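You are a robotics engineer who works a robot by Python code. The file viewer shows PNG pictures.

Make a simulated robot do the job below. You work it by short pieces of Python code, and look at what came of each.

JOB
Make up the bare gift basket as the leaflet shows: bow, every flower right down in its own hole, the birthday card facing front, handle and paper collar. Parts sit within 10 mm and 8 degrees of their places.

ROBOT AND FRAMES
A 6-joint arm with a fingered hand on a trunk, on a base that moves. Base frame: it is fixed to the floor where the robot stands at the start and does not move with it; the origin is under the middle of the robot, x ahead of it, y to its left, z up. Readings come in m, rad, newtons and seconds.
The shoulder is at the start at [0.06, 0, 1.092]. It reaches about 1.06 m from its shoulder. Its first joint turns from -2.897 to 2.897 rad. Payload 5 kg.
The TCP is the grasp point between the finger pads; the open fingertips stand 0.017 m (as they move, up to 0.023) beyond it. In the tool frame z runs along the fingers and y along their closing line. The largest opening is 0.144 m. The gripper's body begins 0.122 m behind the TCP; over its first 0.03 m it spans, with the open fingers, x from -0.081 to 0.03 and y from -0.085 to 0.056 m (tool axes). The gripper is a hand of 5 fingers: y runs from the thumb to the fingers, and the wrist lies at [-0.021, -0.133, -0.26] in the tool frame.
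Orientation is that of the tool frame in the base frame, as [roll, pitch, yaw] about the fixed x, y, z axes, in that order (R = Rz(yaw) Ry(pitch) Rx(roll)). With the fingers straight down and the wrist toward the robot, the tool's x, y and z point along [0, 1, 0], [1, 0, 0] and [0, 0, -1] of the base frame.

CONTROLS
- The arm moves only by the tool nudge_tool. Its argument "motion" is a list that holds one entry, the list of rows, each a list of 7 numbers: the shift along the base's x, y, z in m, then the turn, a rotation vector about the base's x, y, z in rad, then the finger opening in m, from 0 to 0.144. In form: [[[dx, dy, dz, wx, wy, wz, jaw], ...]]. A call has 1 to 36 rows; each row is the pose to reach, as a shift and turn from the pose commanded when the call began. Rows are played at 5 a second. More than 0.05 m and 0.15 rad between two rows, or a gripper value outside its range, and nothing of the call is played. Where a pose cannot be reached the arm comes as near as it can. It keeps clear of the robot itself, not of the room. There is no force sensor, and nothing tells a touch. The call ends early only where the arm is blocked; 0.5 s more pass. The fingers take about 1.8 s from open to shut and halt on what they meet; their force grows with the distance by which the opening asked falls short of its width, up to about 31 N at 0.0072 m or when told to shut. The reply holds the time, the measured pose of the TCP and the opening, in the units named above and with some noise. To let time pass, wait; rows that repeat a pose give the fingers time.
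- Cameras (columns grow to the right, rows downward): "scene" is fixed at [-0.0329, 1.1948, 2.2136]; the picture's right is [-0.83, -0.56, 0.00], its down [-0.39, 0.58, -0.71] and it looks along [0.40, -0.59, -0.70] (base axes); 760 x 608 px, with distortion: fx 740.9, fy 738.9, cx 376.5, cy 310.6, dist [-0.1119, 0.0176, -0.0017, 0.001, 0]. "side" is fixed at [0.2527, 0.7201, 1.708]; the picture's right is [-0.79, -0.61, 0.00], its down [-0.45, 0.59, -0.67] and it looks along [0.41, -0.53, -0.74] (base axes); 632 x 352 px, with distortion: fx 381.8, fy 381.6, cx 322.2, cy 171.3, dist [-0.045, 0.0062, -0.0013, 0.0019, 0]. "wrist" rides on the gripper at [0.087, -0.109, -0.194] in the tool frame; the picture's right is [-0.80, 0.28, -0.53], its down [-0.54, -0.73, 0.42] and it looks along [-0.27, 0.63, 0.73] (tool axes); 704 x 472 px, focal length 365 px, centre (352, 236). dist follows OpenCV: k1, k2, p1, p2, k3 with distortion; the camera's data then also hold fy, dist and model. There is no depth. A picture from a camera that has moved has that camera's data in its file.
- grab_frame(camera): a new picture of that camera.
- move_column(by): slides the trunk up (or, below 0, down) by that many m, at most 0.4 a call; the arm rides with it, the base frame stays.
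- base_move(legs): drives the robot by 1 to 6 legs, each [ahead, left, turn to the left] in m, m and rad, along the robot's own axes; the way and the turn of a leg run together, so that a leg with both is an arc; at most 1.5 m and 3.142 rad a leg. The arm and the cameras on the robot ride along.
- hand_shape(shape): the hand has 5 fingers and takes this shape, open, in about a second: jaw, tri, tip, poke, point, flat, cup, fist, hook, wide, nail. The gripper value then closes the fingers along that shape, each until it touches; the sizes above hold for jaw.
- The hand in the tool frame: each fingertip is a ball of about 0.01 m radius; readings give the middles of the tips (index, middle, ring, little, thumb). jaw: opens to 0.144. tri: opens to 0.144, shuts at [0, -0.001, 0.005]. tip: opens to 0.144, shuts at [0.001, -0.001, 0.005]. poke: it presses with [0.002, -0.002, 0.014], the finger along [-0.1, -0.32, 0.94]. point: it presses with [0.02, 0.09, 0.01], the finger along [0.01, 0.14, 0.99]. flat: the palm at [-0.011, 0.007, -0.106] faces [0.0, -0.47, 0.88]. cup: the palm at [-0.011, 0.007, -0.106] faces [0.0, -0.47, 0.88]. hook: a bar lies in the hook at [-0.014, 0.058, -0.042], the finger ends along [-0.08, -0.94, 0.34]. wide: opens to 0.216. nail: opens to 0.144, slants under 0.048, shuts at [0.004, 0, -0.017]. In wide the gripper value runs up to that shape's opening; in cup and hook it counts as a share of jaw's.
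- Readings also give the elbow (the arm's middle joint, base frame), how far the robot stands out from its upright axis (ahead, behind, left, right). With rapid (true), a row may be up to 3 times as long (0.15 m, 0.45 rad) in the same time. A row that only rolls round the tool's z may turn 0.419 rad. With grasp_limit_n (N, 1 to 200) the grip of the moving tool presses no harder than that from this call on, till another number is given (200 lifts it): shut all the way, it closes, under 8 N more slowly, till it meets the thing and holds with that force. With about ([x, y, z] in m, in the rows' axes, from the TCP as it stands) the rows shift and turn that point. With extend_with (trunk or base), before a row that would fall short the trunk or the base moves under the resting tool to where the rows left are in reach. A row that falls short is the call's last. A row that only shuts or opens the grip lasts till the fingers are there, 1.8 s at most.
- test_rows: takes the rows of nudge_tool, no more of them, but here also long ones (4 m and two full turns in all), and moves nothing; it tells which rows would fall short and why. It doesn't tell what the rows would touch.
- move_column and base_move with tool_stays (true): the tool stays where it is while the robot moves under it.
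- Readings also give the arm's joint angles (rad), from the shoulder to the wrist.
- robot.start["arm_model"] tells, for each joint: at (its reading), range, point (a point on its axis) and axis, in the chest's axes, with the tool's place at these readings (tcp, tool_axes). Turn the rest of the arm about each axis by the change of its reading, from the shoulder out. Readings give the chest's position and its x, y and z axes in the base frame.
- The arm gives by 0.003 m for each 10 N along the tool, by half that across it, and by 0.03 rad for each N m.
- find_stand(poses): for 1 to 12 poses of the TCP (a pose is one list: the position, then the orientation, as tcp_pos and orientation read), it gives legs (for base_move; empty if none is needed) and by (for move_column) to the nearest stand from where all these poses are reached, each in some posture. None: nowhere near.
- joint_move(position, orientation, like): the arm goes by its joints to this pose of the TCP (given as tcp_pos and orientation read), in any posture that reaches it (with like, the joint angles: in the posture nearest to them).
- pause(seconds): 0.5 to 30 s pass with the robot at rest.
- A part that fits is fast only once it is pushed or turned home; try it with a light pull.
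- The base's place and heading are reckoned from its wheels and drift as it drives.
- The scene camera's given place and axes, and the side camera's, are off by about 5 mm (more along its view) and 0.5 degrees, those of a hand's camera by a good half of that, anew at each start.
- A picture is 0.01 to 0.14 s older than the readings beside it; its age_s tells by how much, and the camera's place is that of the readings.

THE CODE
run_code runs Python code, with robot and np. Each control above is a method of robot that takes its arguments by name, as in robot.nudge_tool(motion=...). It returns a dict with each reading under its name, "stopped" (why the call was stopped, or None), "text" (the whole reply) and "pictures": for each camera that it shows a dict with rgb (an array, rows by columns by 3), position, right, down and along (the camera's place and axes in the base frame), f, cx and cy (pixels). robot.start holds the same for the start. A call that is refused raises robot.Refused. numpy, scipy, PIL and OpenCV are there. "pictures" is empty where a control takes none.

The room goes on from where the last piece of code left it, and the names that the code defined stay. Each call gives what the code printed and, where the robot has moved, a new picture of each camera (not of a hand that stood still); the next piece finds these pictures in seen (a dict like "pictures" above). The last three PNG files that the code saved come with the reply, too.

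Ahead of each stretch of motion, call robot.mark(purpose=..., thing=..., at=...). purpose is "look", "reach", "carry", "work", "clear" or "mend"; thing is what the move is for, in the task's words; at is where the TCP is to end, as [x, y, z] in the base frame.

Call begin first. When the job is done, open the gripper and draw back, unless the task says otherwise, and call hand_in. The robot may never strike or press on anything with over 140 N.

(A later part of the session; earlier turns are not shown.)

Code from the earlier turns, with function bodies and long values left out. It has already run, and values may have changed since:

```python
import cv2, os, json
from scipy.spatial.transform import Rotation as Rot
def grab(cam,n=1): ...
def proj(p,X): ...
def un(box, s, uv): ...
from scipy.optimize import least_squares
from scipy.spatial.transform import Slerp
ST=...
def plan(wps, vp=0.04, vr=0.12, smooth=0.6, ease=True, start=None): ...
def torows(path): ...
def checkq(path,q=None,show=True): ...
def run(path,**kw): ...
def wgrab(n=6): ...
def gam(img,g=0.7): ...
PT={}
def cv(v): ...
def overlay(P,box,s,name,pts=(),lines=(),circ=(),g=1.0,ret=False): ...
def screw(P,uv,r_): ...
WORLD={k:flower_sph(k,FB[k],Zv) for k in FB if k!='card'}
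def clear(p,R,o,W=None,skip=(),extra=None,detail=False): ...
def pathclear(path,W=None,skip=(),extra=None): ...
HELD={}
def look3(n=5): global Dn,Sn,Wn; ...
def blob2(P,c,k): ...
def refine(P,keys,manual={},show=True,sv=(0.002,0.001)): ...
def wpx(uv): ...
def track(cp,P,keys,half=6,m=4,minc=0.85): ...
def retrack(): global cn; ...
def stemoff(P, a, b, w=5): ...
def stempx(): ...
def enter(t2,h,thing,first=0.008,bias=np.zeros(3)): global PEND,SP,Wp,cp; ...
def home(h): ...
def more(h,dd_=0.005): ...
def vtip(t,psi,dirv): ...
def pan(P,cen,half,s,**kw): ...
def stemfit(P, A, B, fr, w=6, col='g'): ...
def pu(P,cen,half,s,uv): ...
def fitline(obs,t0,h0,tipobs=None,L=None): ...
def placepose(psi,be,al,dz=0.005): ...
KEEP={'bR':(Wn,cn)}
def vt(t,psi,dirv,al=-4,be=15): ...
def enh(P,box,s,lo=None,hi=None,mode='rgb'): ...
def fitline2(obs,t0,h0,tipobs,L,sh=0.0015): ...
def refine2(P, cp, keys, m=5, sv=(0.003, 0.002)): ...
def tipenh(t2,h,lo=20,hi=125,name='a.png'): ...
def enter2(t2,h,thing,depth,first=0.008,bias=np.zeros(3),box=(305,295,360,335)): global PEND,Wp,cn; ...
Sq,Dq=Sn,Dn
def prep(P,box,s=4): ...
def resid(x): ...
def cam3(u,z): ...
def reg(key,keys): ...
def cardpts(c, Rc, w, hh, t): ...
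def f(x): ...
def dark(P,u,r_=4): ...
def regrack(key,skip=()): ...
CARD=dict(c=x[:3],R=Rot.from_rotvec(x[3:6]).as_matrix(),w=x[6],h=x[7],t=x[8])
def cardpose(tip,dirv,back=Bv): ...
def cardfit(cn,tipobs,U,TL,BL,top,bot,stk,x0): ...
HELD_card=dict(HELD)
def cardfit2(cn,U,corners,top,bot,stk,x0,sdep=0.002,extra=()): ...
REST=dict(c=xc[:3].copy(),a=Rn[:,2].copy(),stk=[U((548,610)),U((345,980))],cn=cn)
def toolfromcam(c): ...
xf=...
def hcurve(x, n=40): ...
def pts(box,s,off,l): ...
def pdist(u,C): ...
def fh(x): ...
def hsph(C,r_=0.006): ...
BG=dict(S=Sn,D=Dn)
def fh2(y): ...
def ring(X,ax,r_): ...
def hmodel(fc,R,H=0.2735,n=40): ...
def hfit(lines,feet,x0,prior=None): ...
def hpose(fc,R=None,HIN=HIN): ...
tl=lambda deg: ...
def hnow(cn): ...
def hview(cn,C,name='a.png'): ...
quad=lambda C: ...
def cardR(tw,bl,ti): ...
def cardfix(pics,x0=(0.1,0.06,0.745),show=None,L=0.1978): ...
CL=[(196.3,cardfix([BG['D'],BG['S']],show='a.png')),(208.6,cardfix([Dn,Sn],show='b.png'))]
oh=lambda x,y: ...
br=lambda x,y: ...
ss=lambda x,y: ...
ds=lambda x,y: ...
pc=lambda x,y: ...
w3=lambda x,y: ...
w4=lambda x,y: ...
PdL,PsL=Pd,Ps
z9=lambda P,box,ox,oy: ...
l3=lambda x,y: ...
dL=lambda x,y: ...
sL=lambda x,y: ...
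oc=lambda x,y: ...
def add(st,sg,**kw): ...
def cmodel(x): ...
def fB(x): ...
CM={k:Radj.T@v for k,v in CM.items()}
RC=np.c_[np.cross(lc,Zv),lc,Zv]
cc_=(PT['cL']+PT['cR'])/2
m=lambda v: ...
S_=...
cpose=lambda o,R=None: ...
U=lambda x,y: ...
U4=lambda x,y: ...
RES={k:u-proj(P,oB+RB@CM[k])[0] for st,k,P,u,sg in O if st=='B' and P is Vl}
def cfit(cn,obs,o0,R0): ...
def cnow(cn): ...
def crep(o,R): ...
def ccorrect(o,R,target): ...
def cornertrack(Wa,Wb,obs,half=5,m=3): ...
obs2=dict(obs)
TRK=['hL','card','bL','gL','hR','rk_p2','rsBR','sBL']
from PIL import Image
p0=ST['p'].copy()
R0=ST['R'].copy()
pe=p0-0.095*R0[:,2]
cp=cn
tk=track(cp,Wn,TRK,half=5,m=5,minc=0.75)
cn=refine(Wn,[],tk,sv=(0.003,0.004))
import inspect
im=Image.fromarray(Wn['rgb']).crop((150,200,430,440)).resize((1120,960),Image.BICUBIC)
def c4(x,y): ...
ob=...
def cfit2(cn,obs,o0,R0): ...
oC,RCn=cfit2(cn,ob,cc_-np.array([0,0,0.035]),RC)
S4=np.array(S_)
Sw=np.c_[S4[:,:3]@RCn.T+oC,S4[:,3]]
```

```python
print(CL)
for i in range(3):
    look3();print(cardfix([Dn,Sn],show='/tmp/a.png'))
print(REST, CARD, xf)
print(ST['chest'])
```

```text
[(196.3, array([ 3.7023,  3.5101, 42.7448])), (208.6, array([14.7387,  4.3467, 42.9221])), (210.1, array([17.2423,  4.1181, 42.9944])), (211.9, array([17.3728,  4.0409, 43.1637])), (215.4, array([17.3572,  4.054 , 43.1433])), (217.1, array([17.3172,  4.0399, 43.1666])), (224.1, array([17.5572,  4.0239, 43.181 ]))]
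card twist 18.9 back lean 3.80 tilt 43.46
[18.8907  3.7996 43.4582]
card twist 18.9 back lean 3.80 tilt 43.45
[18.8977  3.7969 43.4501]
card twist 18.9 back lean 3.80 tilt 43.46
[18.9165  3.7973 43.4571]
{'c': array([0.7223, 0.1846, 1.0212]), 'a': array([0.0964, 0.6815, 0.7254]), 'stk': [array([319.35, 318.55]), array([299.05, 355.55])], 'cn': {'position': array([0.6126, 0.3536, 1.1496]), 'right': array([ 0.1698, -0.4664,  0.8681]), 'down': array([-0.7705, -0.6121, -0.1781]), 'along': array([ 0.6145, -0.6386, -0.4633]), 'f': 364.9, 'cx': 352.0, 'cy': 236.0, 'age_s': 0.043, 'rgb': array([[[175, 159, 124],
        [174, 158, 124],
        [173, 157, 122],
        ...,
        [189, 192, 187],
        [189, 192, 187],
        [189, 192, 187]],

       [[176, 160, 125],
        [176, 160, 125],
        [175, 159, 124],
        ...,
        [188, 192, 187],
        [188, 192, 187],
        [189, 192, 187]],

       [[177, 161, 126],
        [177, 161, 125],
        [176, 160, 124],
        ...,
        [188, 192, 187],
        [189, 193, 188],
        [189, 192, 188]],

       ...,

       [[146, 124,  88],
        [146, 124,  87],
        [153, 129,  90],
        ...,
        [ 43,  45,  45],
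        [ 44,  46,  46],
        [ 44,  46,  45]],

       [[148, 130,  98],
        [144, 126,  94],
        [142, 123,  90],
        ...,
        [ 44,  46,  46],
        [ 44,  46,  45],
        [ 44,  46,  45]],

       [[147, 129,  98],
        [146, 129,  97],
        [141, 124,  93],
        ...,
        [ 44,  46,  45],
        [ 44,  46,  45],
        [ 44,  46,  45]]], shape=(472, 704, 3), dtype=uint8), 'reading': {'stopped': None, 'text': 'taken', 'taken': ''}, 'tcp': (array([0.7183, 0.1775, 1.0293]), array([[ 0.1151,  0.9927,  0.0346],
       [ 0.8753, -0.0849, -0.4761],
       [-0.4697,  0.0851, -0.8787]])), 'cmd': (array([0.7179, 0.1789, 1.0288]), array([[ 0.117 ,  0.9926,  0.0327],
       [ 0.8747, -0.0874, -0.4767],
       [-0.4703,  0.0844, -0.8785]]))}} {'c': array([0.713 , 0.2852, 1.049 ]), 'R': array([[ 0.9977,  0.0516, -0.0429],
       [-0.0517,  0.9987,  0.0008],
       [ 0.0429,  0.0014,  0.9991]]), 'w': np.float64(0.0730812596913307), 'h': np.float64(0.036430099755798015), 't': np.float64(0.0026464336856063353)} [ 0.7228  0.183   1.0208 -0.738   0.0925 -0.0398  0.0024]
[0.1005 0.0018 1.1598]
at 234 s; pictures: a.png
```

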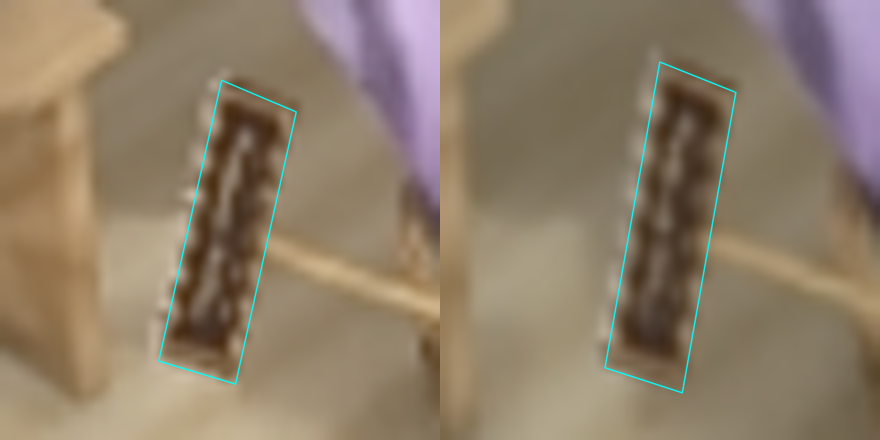

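```python
def desc(v):
    if isinstance(v,dict): return 'pic' if 'rgb' in v else {k:desc(x) for k,x in v.items()}
    if isinstance(v,(list,tuple)): return [desc(x) for x in v][:6]
    if isinstance(v,np.ndarray): return v.shape
    return v
print(desc(KEEP));print(desc(BG))
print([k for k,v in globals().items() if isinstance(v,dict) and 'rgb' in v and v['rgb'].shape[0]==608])
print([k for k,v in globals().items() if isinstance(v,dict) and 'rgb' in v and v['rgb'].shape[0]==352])
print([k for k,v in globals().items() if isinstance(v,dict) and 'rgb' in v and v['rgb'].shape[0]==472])
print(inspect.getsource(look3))
```

```text
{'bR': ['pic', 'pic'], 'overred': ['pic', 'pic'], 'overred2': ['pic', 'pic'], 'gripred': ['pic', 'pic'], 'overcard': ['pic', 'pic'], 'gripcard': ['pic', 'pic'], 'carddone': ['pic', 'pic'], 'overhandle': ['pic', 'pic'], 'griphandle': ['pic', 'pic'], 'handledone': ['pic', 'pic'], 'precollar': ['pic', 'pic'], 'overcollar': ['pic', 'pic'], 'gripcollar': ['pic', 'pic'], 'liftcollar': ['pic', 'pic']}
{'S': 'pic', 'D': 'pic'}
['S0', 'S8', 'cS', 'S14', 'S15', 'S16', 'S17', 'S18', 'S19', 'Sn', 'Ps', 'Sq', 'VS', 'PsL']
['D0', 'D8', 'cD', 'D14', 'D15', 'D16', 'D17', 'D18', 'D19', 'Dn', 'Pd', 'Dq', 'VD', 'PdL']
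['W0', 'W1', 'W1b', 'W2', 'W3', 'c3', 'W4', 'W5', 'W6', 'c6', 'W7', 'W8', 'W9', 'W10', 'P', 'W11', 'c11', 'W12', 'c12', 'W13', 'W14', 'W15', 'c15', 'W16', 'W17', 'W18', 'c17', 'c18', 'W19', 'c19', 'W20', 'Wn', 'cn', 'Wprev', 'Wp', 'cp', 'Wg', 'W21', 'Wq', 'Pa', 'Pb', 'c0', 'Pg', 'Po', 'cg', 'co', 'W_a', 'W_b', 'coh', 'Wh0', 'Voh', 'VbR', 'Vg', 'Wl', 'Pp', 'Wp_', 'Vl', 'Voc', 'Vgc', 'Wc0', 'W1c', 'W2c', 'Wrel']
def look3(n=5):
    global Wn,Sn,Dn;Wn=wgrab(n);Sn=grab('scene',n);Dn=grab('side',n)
at 234 s; pictures: none, as the robot has not moved
```

```python
keys=['carddone','overhandle','griphandle','handledone','precollar','overcollar','gripcollar','liftcollar']
rows=[]
for H in (352,608):
    r_=[]
    for pics in [KEEP[k] for k in keys]+[[Dn,Sn]]:
        P=[x for x in pics if x['rgb'].shape[0]==H][0]
        u=np.round(proj(cv(P),xf[:3])[0]).astype(int)
        r_.append(np.array(Image.fromarray(P['rgb']).crop((u[0]-12,u[1]-22,u[0]+24,u[1]+22)).resize((36*5,44*5),Image.BICUBIC)))
    rows.append(np.hstack(r_))
Image.fromarray(np.vstack(rows)).save('/tmp/a.png')
from skimage.registration import phase_cross_correlation
```

```text
Traceback (most recent call last):
  File "code189", line 6, in <module>
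    P=[x for x in pics if x['rgb'].shape[0]==H][0]
      ~~~~~~~~~~~~~~~~~~~~~~~~~~~~~~~~~~~~~~~~~^^^
IndexError: list index out of range
at 234 s; pictures: none, as the robot has not moved
```

```python
print({k:[x['rgb'].shape[0] for x in v] for k,v in KEEP.items()})
rows=[]
for H in (352,608):
    r_=[]
    for nm,pics in [(k,KEEP[k]) for k in keys]+[('L',[PdL,PsL]),('q',[Dq,Sq]),('now',[Dn,Sn])]:
        Ps_=[x for x in pics if x['rgb'].shape[0]==H]
        if not Ps_: continue
        P=Ps_[0];print(H,nm)
        u=np.round(proj(cv(P),xf[:3])[0]).astype(int)
        r_.append(np.array(Image.fromarray(P['rgb']).crop((u[0]-12,u[1]-22,u[0]+24,u[1]+22)).resize((36*5,44*5),Image.BICUBIC)))
    rows.append(np.hstack(r_))
w=max(r.shape[1] for r in rows)
Image.fromarray(np.vstack([np.pad(r,((0,0),(0,w-r.shape[1]),(0,0))) for r in rows])).save('/tmp/a.png')
```

```text
{'bR': [472, 472], 'overred': [472, 472], 'overred2': [472, 472], 'gripred': [472, 472], 'overcard': [472, 472], 'gripcard': [472, 472], 'carddone': [472, 472], 'overhandle': [472, 472], 'griphandle': [472, 472], 'handledone': [472, 472], 'precollar': [472, 472], 'overcollar': [472, 472], 'gripcollar': [472, 472], 'liftcollar': [472, 472]}
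352 L
352 q
352 now
608 L
608 q
608 now
at 234 s; pictures: a.png
```

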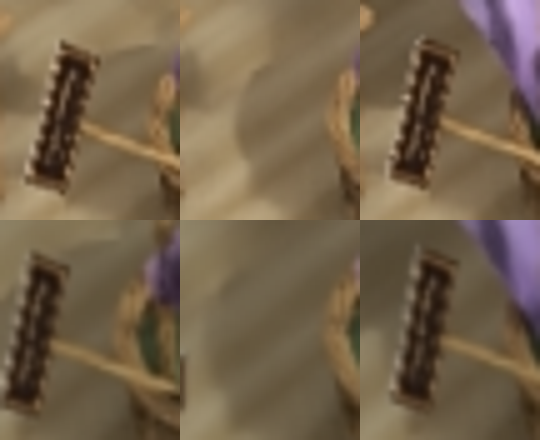

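```python
ims=[]
for k in keys:
    P=KEEP[k][1];u=proj(P,xf[:3])[0];print(k,np.round(u),np.round(P['position'],3))
    ims.append(cv2.resize(P['rgb'],(470,315)))
Image.fromarray(np.vstack([np.hstack(ims[:4]),np.hstack(ims[4:])])).save('/tmp/a.png')
print(cardfix([PdL]),cardfix([PsL]),cardfix([Dn]),cardfix([Sn]))
```

```text
carddone [341. 317.] [0.627 0.375 1.137]
overhandle [-281. -115.] [ 0.576 -0.17   1.332]
griphandle [-339. -190.] [ 0.577 -0.174  1.294]
handledone [ 69. 215.] [0.681 0.086 1.332]
precollar [-412.  -12.] [ 0.703 -0.185  1.366]
overcollar [-650.  117.] [ 0.803 -0.186  1.365]
gripcollar [-1145.  -157.] [ 0.758 -0.183  1.267]
liftcollar [-489.   73.] [ 0.76  -0.183  1.38 ]
card twist 17.6 back lean 3.42 tilt 43.63
card twist 17.4 back lean 7.36 tilt 45.47
card twist 18.8 back lean 3.89 tilt 43.46
card twist 19.0 back lean 3.69 tilt 43.48
[17.639   3.4173 43.6308] [17.3694  7.3607 45.4697] [18.7786  3.8949 43.4604] [18.977   3.6928 43.4799]
at 234 s; pictures: a.png
```

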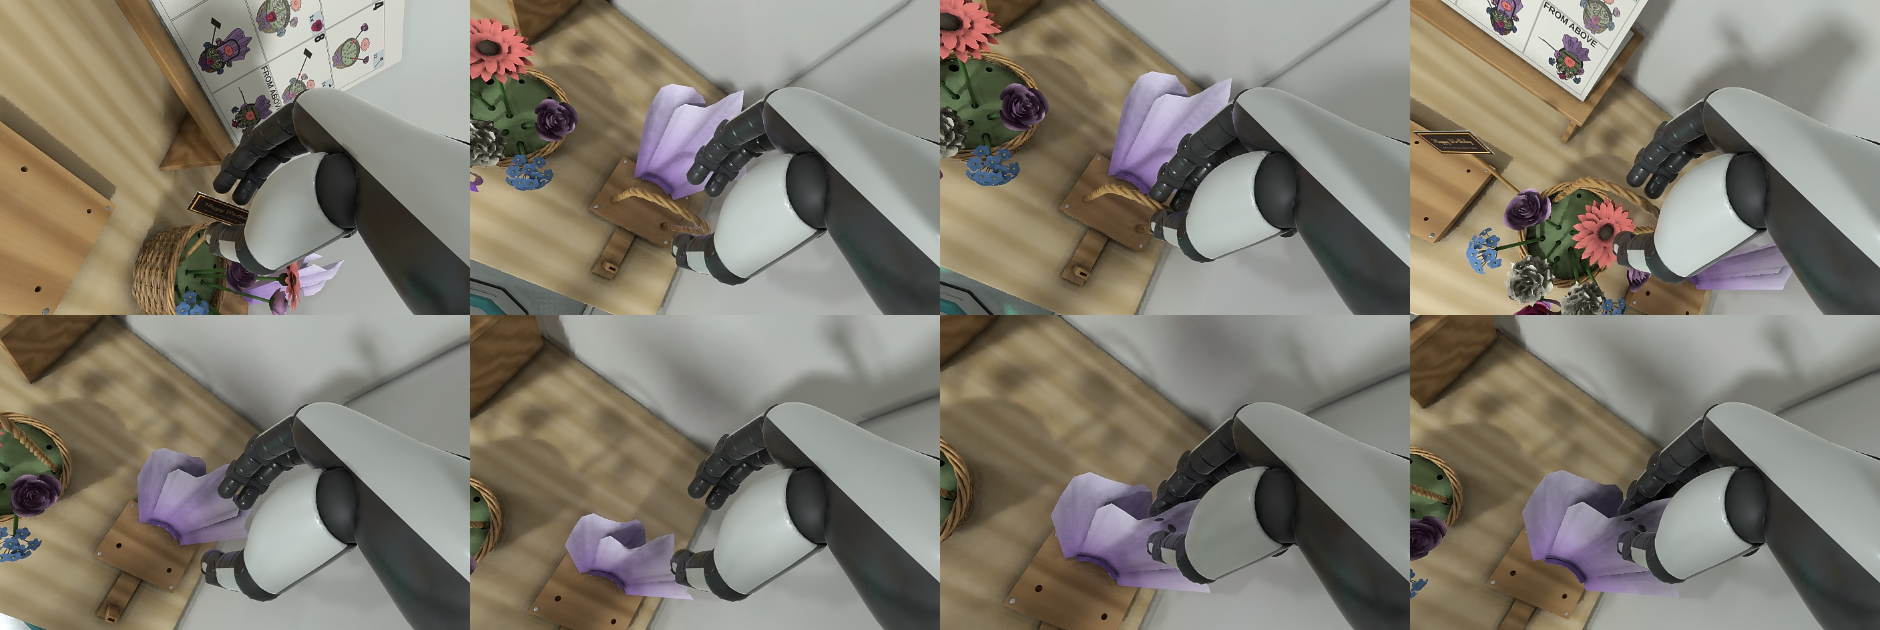

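```python
HELD.update(HELD_card)
Lh=np.linalg.norm(HELD['head']-HELD['tip'])
Rcard=cardR(*np.radians([18.5,3.7,43.5]));a_=Rcard[:,2];ctr=PT['card']+0.1978*a_
pr,Rr_=cardpose(ctr-Lh*a_,a_,Rcard[:,0]);pr2,Rr2=cardpose(ctr-Lh*a_,a_,cardR(*np.radians([0,3.7,43.5]))[:,0])
print(ctr,pr,Rr_,pr2)
off=np.array([0.003,-0.0012,-0.0006])
print(clear(pr,Rr_,0.04,skip=('in_card',)),clear(pr2,Rr2,0.03,skip=('in_card',)),clear(pr2,Rr2,0.0,skip=('in_card',)))
p0=ST['p'].copy();R0=ST['R'].copy()
Rmid=Slerp([0,1],Rot.from_matrix([R0,Rr_]))
pre=pr-off+0.05*a_
wps=[(p0-0.05*R0[:,2],R0,0.05,0.02),(p0-0.098*R0[:,2],R0,0.05,0.03),(np.array([0.80,0.10,1.185]),Rmid(0.45).as_matrix(),0.046),(pre+0.04*a_,Rr_,0.04),(pre,Rr_,0.04,0.025)]
path=plan(wps,smooth=0.6)
cl=pathclear(path);print(cl)
Q=checkq(path);print(np.round(Q,2))
checkq([(pr,Rr_,0),(pr2,Rr2,0)],q=Q[-1])
print(robot.test_rows(motion=[torows(path)])['text'])
```

```text
[0.7231 0.1851 1.0194] [0.7217 0.1883 1.0255] [[-0.1913  0.9792 -0.0674]
 [ 0.8529  0.1319 -0.5052]
 [-0.4858 -0.1541 -0.8604]] [0.7212 0.1888 1.025 ]
(0.065, 'thumb', 'in_pL') (0.07, 'middle', 'in_pL') (0.065, 'middle', 'in_pL')
min clearance (0.004, 'index', 'in_collar') row 2 of 16
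[(0.007, 'index', 'in_collar'), (0.006, 'index', 'in_collar'), (0.004, 'index', 'in_collar'), (0.007, 'index', 'in_collar'), (0.022, 'middle', 'in_collar'), (0.03, 'middle', 'in_collar'), (0.052, 'middle', 'in_collar'), (0.082, 'middle', 'in_collar'), (0.09, 'thumb', 'in_handle'), (0.092, 'middle', 'in_collar'), (0.071, 'thumb', 'in_card'), (0.059, 'thumb', 'in_card'), (0.061, 'thumb', 'in_card'), (0.055, 'middle', 'in_card'), (0.039, 'middle', 'in_card'), (0.031, 'middle', 'in_card')]
n 16 maxerr 0.0000 maxstep 0.11 min|q5| 1.09 end [-0.61  0.4   0.    1.65 -1.08  1.11  0.39]
[[ 0.06  0.52  0.    1.33 -0.25  1.09 -0.34]
 [ 0.06  0.53  0.    1.3  -0.26  1.12 -0.36]
 [ 0.06  0.54  0.    1.25 -0.28  1.17 -0.37]
 [ 0.06  0.55  0.    1.19 -0.3   1.23 -0.39]
 [ 0.06  0.57  0.    1.1  -0.33  1.31 -0.41]
 [ 0.05  0.58  0.    1.04 -0.37  1.38 -0.43]
 [-0.01  0.52  0.    1.09 -0.42  1.35 -0.38]
 [-0.09  0.45  0.    1.19 -0.5   1.3  -0.3 ]
 [-0.18  0.4   0.    1.28 -0.59  1.26 -0.21]
 [-0.27  0.37  0.    1.36 -0.67  1.23 -0.11]
 [-0.35  0.35  0.    1.43 -0.76  1.19 -0.01]
 [-0.44  0.35  0.    1.48 -0.85  1.18  0.1 ]
 [-0.52  0.37  0.    1.52 -0.94  1.18  0.19]
 [-0.59  0.4   0.    1.54 -1.03  1.19  0.27]
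 [-0.63  0.41  0.    1.58 -1.07  1.17  0.33]
 [-0.62  0.4   0.    1.63 -1.08  1.13  0.37]
 [-0.61  0.4   0.    1.65 -1.08  1.11  0.39]]
n 2 maxerr 0.0000 maxstep 0.43 min|q5| 0.98 end [-0.64  0.43  0.    1.79 -1.4   1.18  0.91]
every row is in reach
fingertips at the last pose, as now bent (base frame): [[0.756, 0.234, 1.046], [0.761, 0.214, 1.059], [0.727, 0.231, 1.148], [0.729, 0.222, 1.164], [0.69, 0.216, 1.064]]
at 234 s; pictures: scene, wrist, side
```

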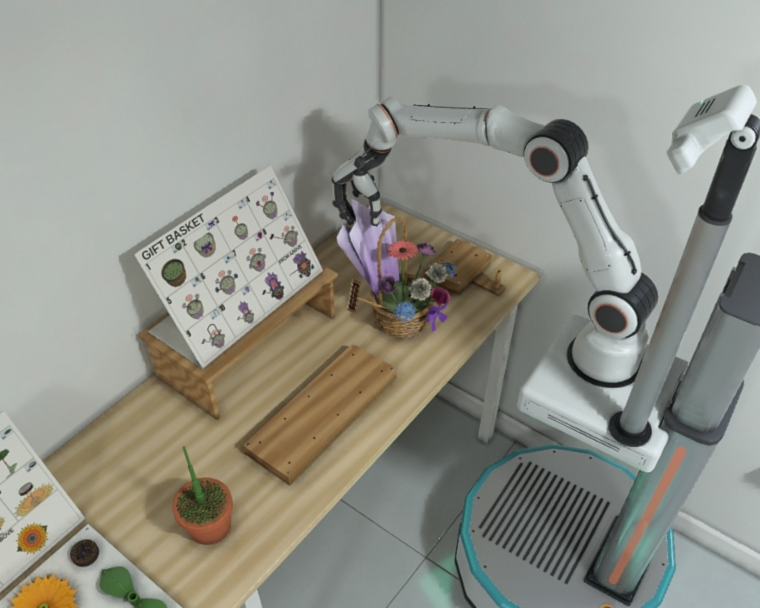

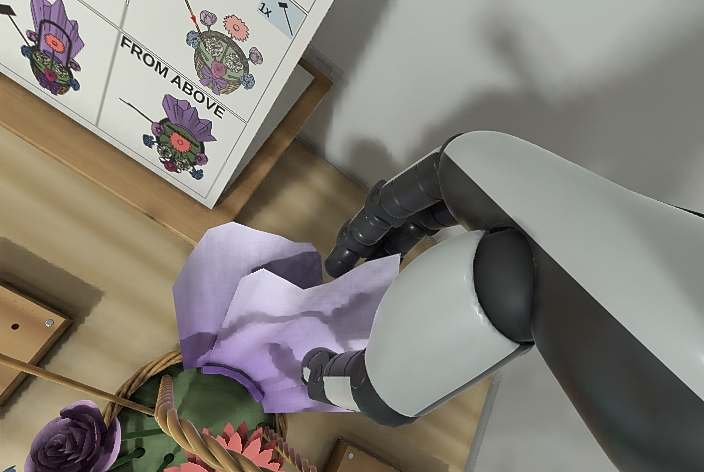

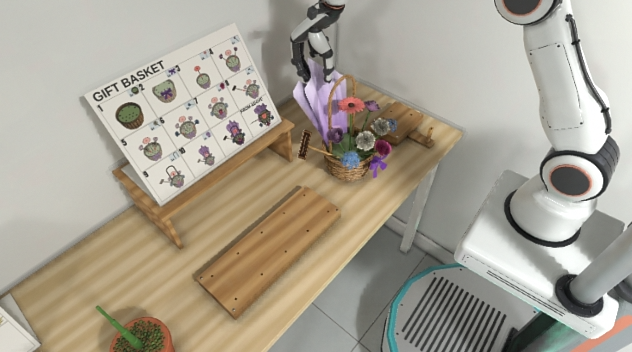

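```python
pe=p0-0.098*R0[:,2]+0.016*R0[:,1]
path1=plan([(p0-0.035*R0[:,2]+0.011*R0[:,1],R0,0.052,0.018),(pe,R0,0.052,0.03)],smooth=0.5)
print(pathclear(path1))
path2=plan([(np.array([0.80,0.10,1.185]),Rmid(0.45).as_matrix(),0.046),(pre+0.04*a_,Rr_,0.04),(pre,Rr_,0.04,0.025)],smooth=0.6,start=(pe,R0,0.052))
c2=pathclear(path2)
assert min(c[0] for c in pathclear(path1))>=0.006 and min(c[0] for c in c2)>0.02
robot.mark(purpose='clear',thing='paper collar',at=[float(x) for x in pe])
r=run(path1)
assert r['stopped'] is None
Wcd=wgrab(5);Dcd=grab('side',5);Scd=grab('scene',5);print(cardfix([Dcd,Scd]))
robot.mark(purpose='mend',thing='birthday card',at=[float(x) for x in pre])
r=run(path2)
look3();print(cardfix([Dn,Sn]))
Image.fromarray(Wcd['rgb']).save('/tmp/a.png')
```

```text
min clearance (0.009, 'middle', 'in_collar') row 0 of 6
[(0.009, 'middle', 'in_collar'), (0.012, 'index', 'in_collar'), (0.015, 'index', 'in_collar'), (0.017, 'index', 'in_collar'), (0.031, 'index', 'in_collar'), (0.04, 'middle', 'in_collar')]
min clearance (0.031, 'middle', 'in_card') row 11 of 12
min clearance (0.009, 'middle', 'in_collar') row 0 of 6
t 235.7 stop None tcp [ 0.874  -0.0113  1.1744] err mm [ 0.8 -0.4  0.7] rot deg [ 0.16 -0.14 -0.28] open 0.0513 q [ 0.06  0.66  0.    0.89 -0.38  1.45 -0.46]
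card twist 18.9 back lean 3.80 tilt 43.45
[18.916   3.7993 43.4466]
t 239.1 stop None tcp [0.7256 0.2234 1.0633] err mm [ 1.7 -0.1  0.9] rot deg [-0.09 -0.05 -0.06] open 0.0415 q [-0.61  0.4   0.    1.65 -1.09  1.11  0.39]
card twist 20.3 back lean 4.20 tilt 43.60
[20.3263  4.1972 43.5956]
at 239 s; pictures: scene, wrist, side, a.png
```

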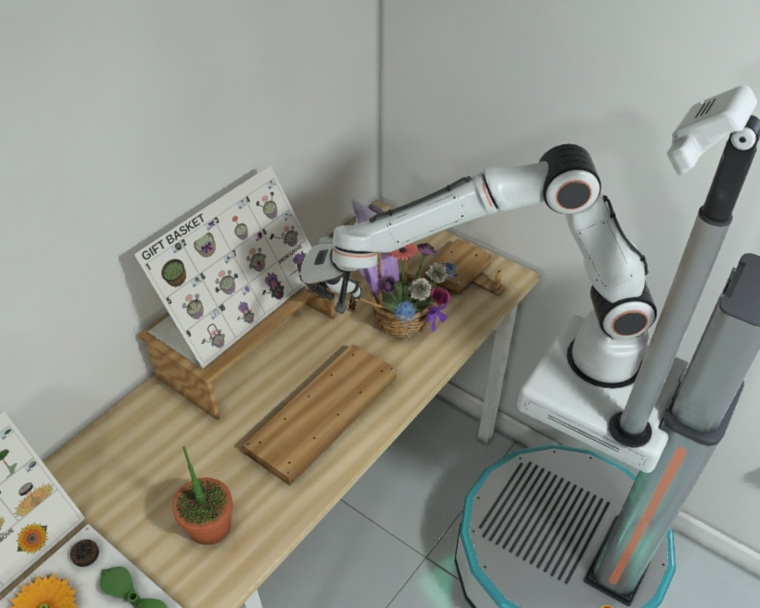

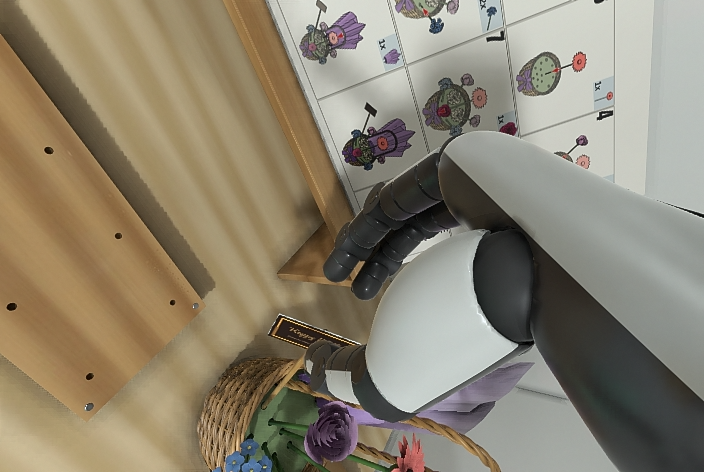

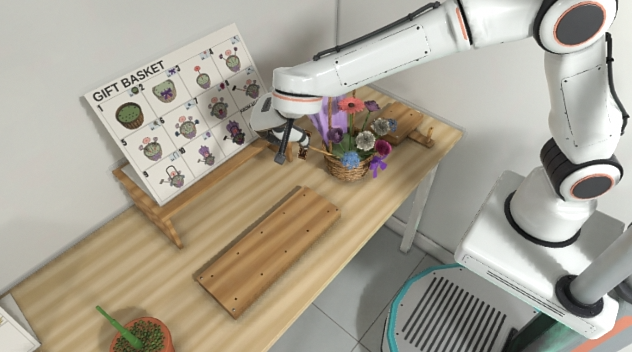

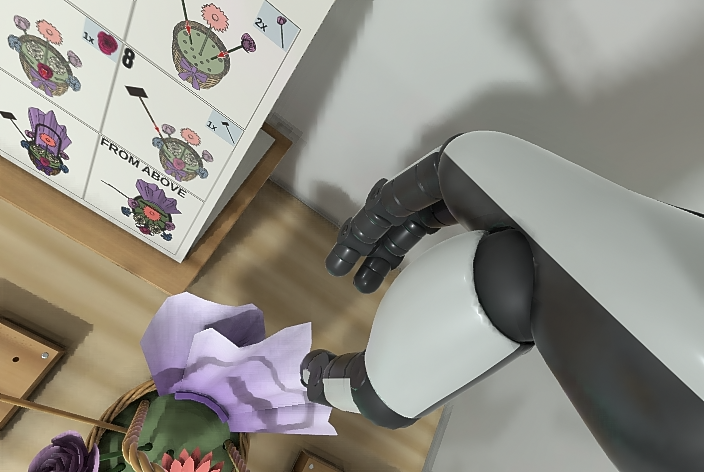

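```python
print({k:np.round(v,4) for k,v in PT.items()})
cA=KEEP['carddone'][1]
Image.fromarray(np.hstack([cA['rgb'],Wn['rgb']])).save('/tmp/a.png')
```

```text
{'hL': array([0.7324, 0.0543, 0.8759]), 'cL': array([0.7588, 0.0218, 0.876 ]), 'cR': array([ 0.7563, -0.0262,  0.876 ]), 'hR': array([ 0.7267, -0.0557,  0.876 ]), 'card': array([0.7028, 0.0505, 0.8759]), 'pL': array([0.6959, 0.0261, 0.8759]), 'ger': array([0.6974, 0.0011, 0.8759]), 'pR': array([ 0.6932, -0.0236,  0.8759]), 'bL': array([0.6695, 0.041 , 0.8759]), 'gL': array([0.6737, 0.0143, 0.8759]), 'gR': array([ 0.6724, -0.0095,  0.8759]), 'bR': array([ 0.6655, -0.0356,  0.8759]), 'red': array([0.6505, 0.0036, 0.8758]), 'pkBL': array([0.6062, 0.0145, 0.8643]), 'pkBR': array([ 0.605 , -0.0024,  0.8633]), 'pkTL': array([0.6064, 0.0144, 0.8894]), 'pkTR': array([ 0.6053, -0.0022,  0.8894]), 'pkC': array([0.6102, 0.0059, 0.8894]), 'sFL': array([ 0.6305, -0.1839,  0.8333]), 'sFR': array([ 0.6221, -0.3358,  0.8333]), 'sBR': array([ 0.7239, -0.3411,  0.8333]), 'stFL': array([ 0.6205, -0.1745,  0.838 ]), 'colL': array([ 0.7064, -0.2175,  0.8499]), 'colR': array([ 0.7021, -0.311 ,  0.8475]), 'tabc': array([ 0.4709, -0.3848,  0.7955]), 'rsBR': array([0.7323, 0.1784, 0.8332]), 'shelf': array([0.8483, 0.0843, 0.956 ]), 'lfBR': array([0.8829, 0.1001, 0.9599]), 'ctip': array([ 0.8205, -0.2701,  1.0912]), 'rsFR': array([0.611 , 0.1853, 0.8333]), 'gerC': array([0.7206, 0.3701, 1.0013]), 'gerB': array([0.7274, 0.3697, 0.8298]), 'g33': array([0.893 , 0.209 , 0.9666]), 'g32': array([0.9361, 0.207 , 1.0444]), 'g23': array([0.8978, 0.3101, 0.9682]), 'g43': array([0.8872, 0.1091, 0.9665]), 'empty': array([0.6415, 0.4597, 0.8335]), 'rsFL': array([0.6313, 0.5664, 0.8333]), 'cardB': array([0.7234, 0.2844, 0.8301]), 'rk_p2': array([0.717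 , 0.1998, 0.8324]), 'rk_red': array([0.627 , 0.2055, 0.8324]), 'rk_g2': array([0.6319, 0.2895, 0.8324]), 'rk_p1': array([0.7362, 0.5398, 0.8324]), 'rk_g1': array([0.731 , 0.4542, 0.8324]), 'rk_b1': array([0.646 , 0.5443, 0.8324]), 'rk_b2': array([0.6367, 0.3748, 0.8324]), 'shL': array([ 0.6549, -0.2063,  0.8324]), 'shR': array([ 0.649 , -0.3167,  0.8324]), 'sBL': array([ 0.7321, -0.1897,  0.8333])}
at 239 s; pictures: a.png
```

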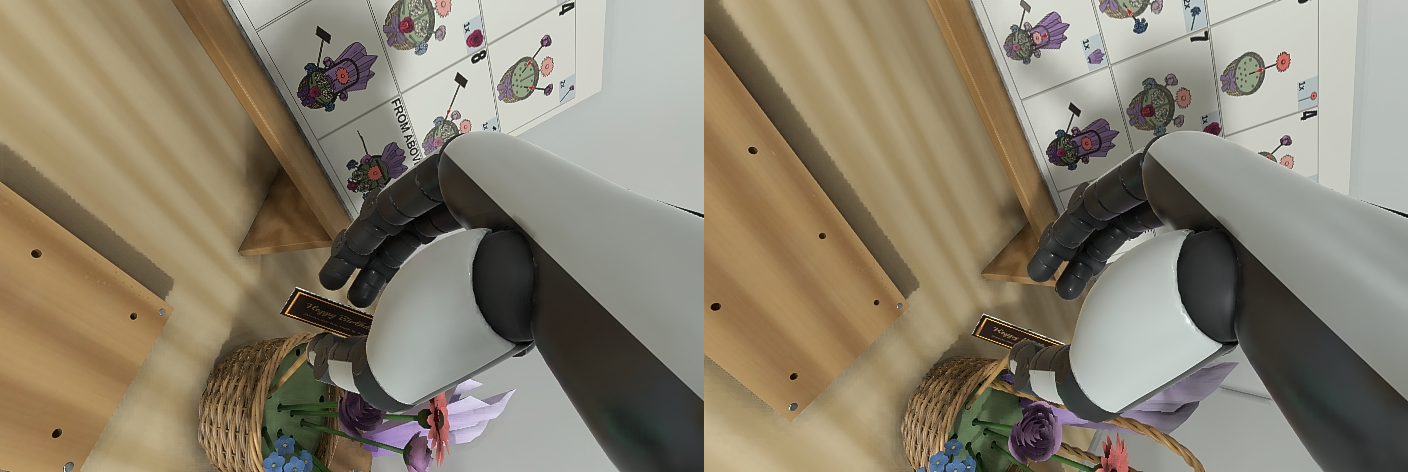

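```python
c_=cv(Wn)
man={}
for k,u in {'rk_p2':(172,302),'cardB':(118,236),'gerB':(49,150),'rk_red':(90,376),'rk_g2':(11,306)}.items():
    print(k,np.round(proj(c_,PT[k])[0],1),u)
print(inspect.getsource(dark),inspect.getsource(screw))
print(proj(c_,PT['rsBR']),proj(c_,PT['rsFR']))
C=cardpts(ctr,Rcard,CARD['w'],CARD['h'],0.0024)
overlay(c_,(230,290,390,470),6,'/tmp/a.png',pts=[PT[k] for k in('card','pL','ger','hL','gL','bL')],lines=quad(C)+[np.array([PT['card'],ctr])],g=0.7)
```

```text
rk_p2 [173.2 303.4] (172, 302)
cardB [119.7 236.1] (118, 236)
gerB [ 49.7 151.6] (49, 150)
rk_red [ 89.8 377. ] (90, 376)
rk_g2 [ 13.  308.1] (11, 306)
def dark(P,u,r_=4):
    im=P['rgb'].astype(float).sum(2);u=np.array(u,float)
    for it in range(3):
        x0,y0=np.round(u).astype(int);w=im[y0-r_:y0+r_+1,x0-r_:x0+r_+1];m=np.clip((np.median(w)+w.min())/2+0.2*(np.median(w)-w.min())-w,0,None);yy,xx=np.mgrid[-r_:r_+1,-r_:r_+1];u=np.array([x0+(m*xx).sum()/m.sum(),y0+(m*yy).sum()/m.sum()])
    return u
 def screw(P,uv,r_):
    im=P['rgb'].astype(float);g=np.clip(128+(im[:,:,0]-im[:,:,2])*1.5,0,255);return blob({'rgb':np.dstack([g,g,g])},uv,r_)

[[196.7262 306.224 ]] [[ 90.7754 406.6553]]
at 239 s; pictures: a.png
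```

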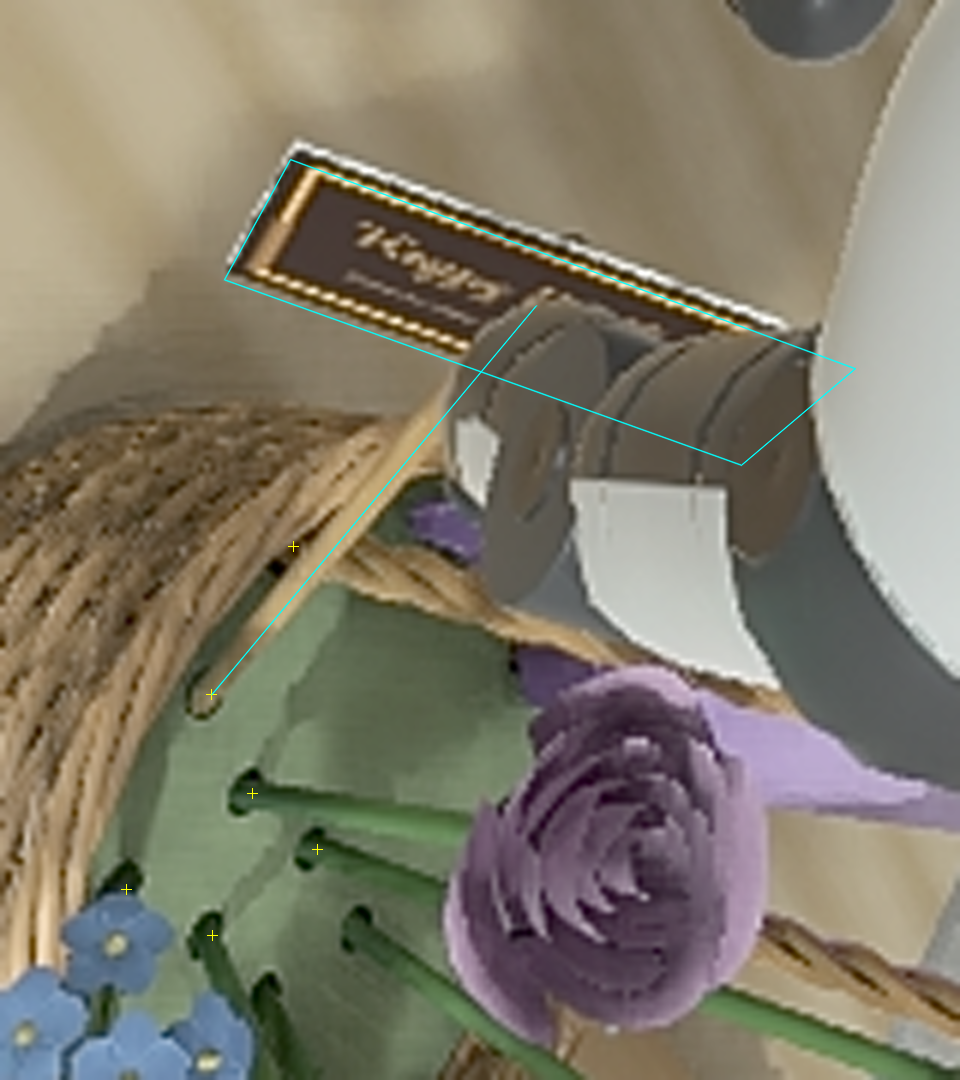

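```python
box=(230,290,390,470)
U6=lambda u:np.array(un(box,6,u))
man={k:dark(Wn,u,6) for k,u in {'rk_p2':(172,302),'cardB':(118,236),'gerB':(49,150),'rk_red':(90,376),'rk_g2':(11,306)}.items()}
man['rsBR']=screw(Wn,(195.5,306),5);man['rsFR']=screw(Wn,(89,406),6)
man['pL']=U6((247,792));man['ger']=U6((312,849));man['gL']=U6((206,935));man['card']=U6((205,697))
print(man)
cn=refine(Wn,[],man,sv=(0.003,0.004))
cPre=cn
pt,Rt=toolfromcam(cn);print('tool seen',pt,'cmd',ST['p'],np.round((pt-ST['p'])*1000,1),np.degrees(Rot.from_matrix(Rt@ST['R'].T).as_rotvec()))
overlay(cn,box,6,'/tmp/a.png',pts=[PT[k] for k in('card','pL','ger','hL','gL','bL')],lines=quad(C)+[np.array([PT['card'],ctr])],g=0.7)
# face texture from the rack view
Po=KEEP['overcard'][1]
def facemap(P,c,Rc,t=0.0024,s=10,mg=0.004):
    yy,zz=np.meshgrid(np.arange(CARD['w']/2+mg,-CARD['w']/2-mg,-0.001/s),np.arange(CARD['h']/2+mg,-CARD['h']/2-mg,-0.001/s))
    X=c+(np.stack([np.full_like(yy,-t),yy,zz],-1).reshape(-1,3))@Rc.T;u=proj(P,X).astype(np.float32)
    return cv2.remap(P['rgb'],u[:,0].reshape(yy.shape),u[:,1].reshape(yy.shape),cv2.INTER_CUBIC)
Image.fromarray(np.vstack([gam(facemap(Po,CARD['c'],CARD['R']),0.7),gam(facemap(cn,ctr,Rcard),0.7)])).save('/tmp/b.png')
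```

```text
{'rk_p2': array([171.9299, 302.1402]), 'cardB': array([117.7116, 235.5947]), 'gerB': array([ 48.0899, 150.1374]), 'rk_red': array([ 89.0444, 376.1868]), 'rk_g2': array([ 11.1098, 306.3047]), 'rsBR': array([195.1798, 305.605 ]), 'rsFR': array([ 88.493 , 406.7343]), 'pL': array([270.75  , 421.5833]), 'ger': array([281.5833, 431.0833]), 'gL': array([263.9167, 445.4167]), 'card': array([263.75, 405.75])}
refine [-3.6 -0.  -1.   1.   2.4  0.4] {'rk_p2': 0.6, 'cardB': 0.6, 'gerB': 0.0, 'rk_red': 1.1, 'rk_g2': 0.5, 'rsBR': 0.3, 'rsFR': 0.7, 'pL': 0.2, 'ger': 0.1, 'gL': 0.1, 'card': 0.7}
tool seen [0.7255 0.2215 1.0638] cmd [0.7239 0.2235 1.0624] [ 1.6 -2.   1.4] [ 0.0395 -0.1622  0.067 ]
at 239 s; pictures: a.png, b.png
```

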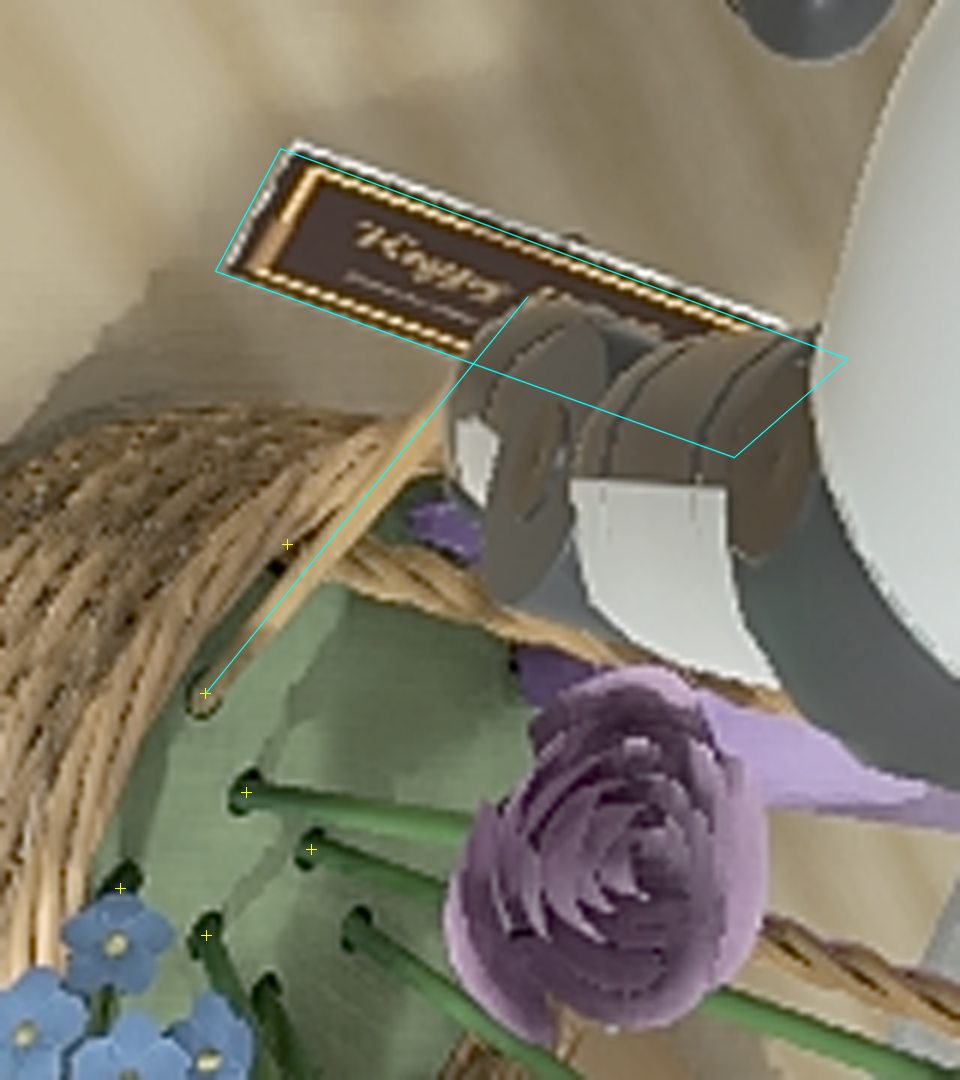

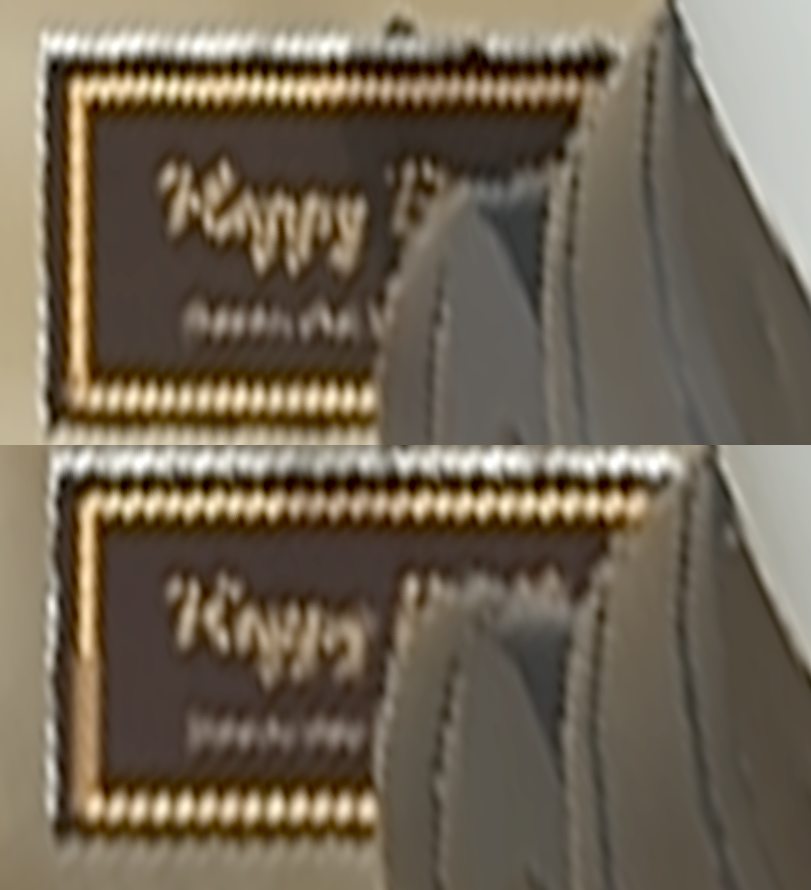

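```python
from scipy.ndimage import map_coordinates
GL=dict(top=0.0133,bot=-0.0176,left=0.0327,t=0.0024)
def goldpts(c,Rc,ymin=(-0.012,0.006)):
    A=[];D=[];nm=[]
    for y in np.arange(0.030,ymin[0],-0.002):A.append([-GL['t'],y,GL['top']]);D.append([0,1,0]);nm.append('top')
    for y in np.arange(0.030,ymin[1],-0.002):A.append([-GL['t'],y,GL['bot']]);D.append([0,1,0]);nm.append('bot')
    for z in np.arange(0.010,-0.0145,-0.002):A.append([-GL['t'],GL['left'],z]);D.append([0,0,1]);nm.append('left')
    return np.array(A),np.array(D,float),nm
def goldobs(P,c,Rc,ymin=(-0.012,0.006),rng=2.0):
    A,D,nm=goldpts(c,Rc,ymin);im=P['rgb'].astype(float);g=im[...,0]-im[...,2]*1.0
    u=proj(P,c+A@Rc.T);e=proj(P,c+(A+0.001*D)@Rc.T)-u;e/=np.linalg.norm(e,axis=1)[:,None];n=np.c_[-e[:,1],e[:,0]]
    s=np.arange(-rng-1.5,rng+1.51,0.1);out=[]
    for i in range(len(A)):
        pr_=np.mean([map_coordinates(g,(u[i]+s[:,None]*n[i]+k*e[i])[:,::-1].T,order=3) for k in(-1.5,-.5,.5,1.5)],0)
        inn=abs(s)<=rng;j=np.argmax(np.where(inn,pr_,-999));w=np.clip(pr_-0.6*pr_[j],0,None)*(abs(s-s[j])<1.5)
        if pr_[j]>35:out.append((A[i],D[i],u[i]+n[i]*(w@s/w.sum())))
    return out
def goldres(P,ob,c,Rc):
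    A=np.array([o[0] for o in ob]);D=np.array([o[1] for o in ob]);V=np.array([o[2] for o in ob])
    u=proj(P,c+A@Rc.T);e=proj(P,c+(A+0.001*D)@Rc.T)-u;e/=np.linalg.norm(e,axis=1)[:,None];return (V-u)[:,0]*-e[:,1]+(V-u)[:,1]*e[:,0]
def cardw(P,x0,L=0.1978,ymin=(-0.012,0.006),show=None,freeL=False):
    x=np.r_[np.radians(x0[:3]),L]
    def pose(x):
        Rc=cardR(*x[:3]);return PT['card']+x[3]*Rc[:,2],Rc
    for it,rng in enumerate((3,1.5,1.5)):
        ob=goldobs(P,*pose(x),ymin,rng)
        rr=least_squares(lambda x:np.r_[goldres(P,ob,*pose(x))/0.15,(x[3]-L)/(0.01 if freeL else 1e-5)],x,x_scale=[.01,.001,.001,.0003],loss='soft_l1');x=rr.x
    c,Rc=pose(x);print('twist %.2f lean %.2f tilt %.2f L %.4f n %d rms %.2f'%(*np.degrees(x[:3]),x[3],len(ob),np.std(rr.fun[:-1])*0.15),'c',np.round(c,4))
    if show:
        G=lambda y,z:c+Rc@[-GL['t'],y,z]
        Image.fromarray(pan(P,c,60,8,lines=[np.array([G(-GL['left'],GL['top']),G(GL['left'],GL['top']),G(GL['left'],GL['bot']),G(-GL['left'],GL['bot'])]),np.array([PT['card'],c])],g=0.7)).save(show)
    return np.degrees(x[:3]),c,Rc,ob
xw,cw,Rw,obw=cardw(cn,[18.5,4.3,43.3],show='/tmp/a.png')
cardw(cn,xw,freeL=True)
cardw(cA,[3,3.8,42.7]);cardw(cA,[3,3.8,42.7],freeL=True,show='/tmp/b.png');
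print(GL)
```

```text
twist 18.42 lean 4.20 tilt 43.37 L 0.1978 n 46 rms 0.11 c [0.7248 0.1845 1.0197]
twist 18.45 lean 2.28 tilt 42.95 L 0.2122 n 46 rms 0.05 c [0.7193 0.1941 1.0312]
twist 2.24 lean 3.95 tilt 42.95 L 0.1978 n 46 rms 0.15 c [0.7239 0.1836 1.0207]
twist 2.14 lean 2.86 tilt 43.10 L 0.2046 n 46 rms 0.14 c [0.7208 0.1891 1.0252]
{'top': 0.0133, 'bot': -0.0176, 'left': 0.0327, 't': 0.0024}
at 239 s; pictures: a.png, b.png
```

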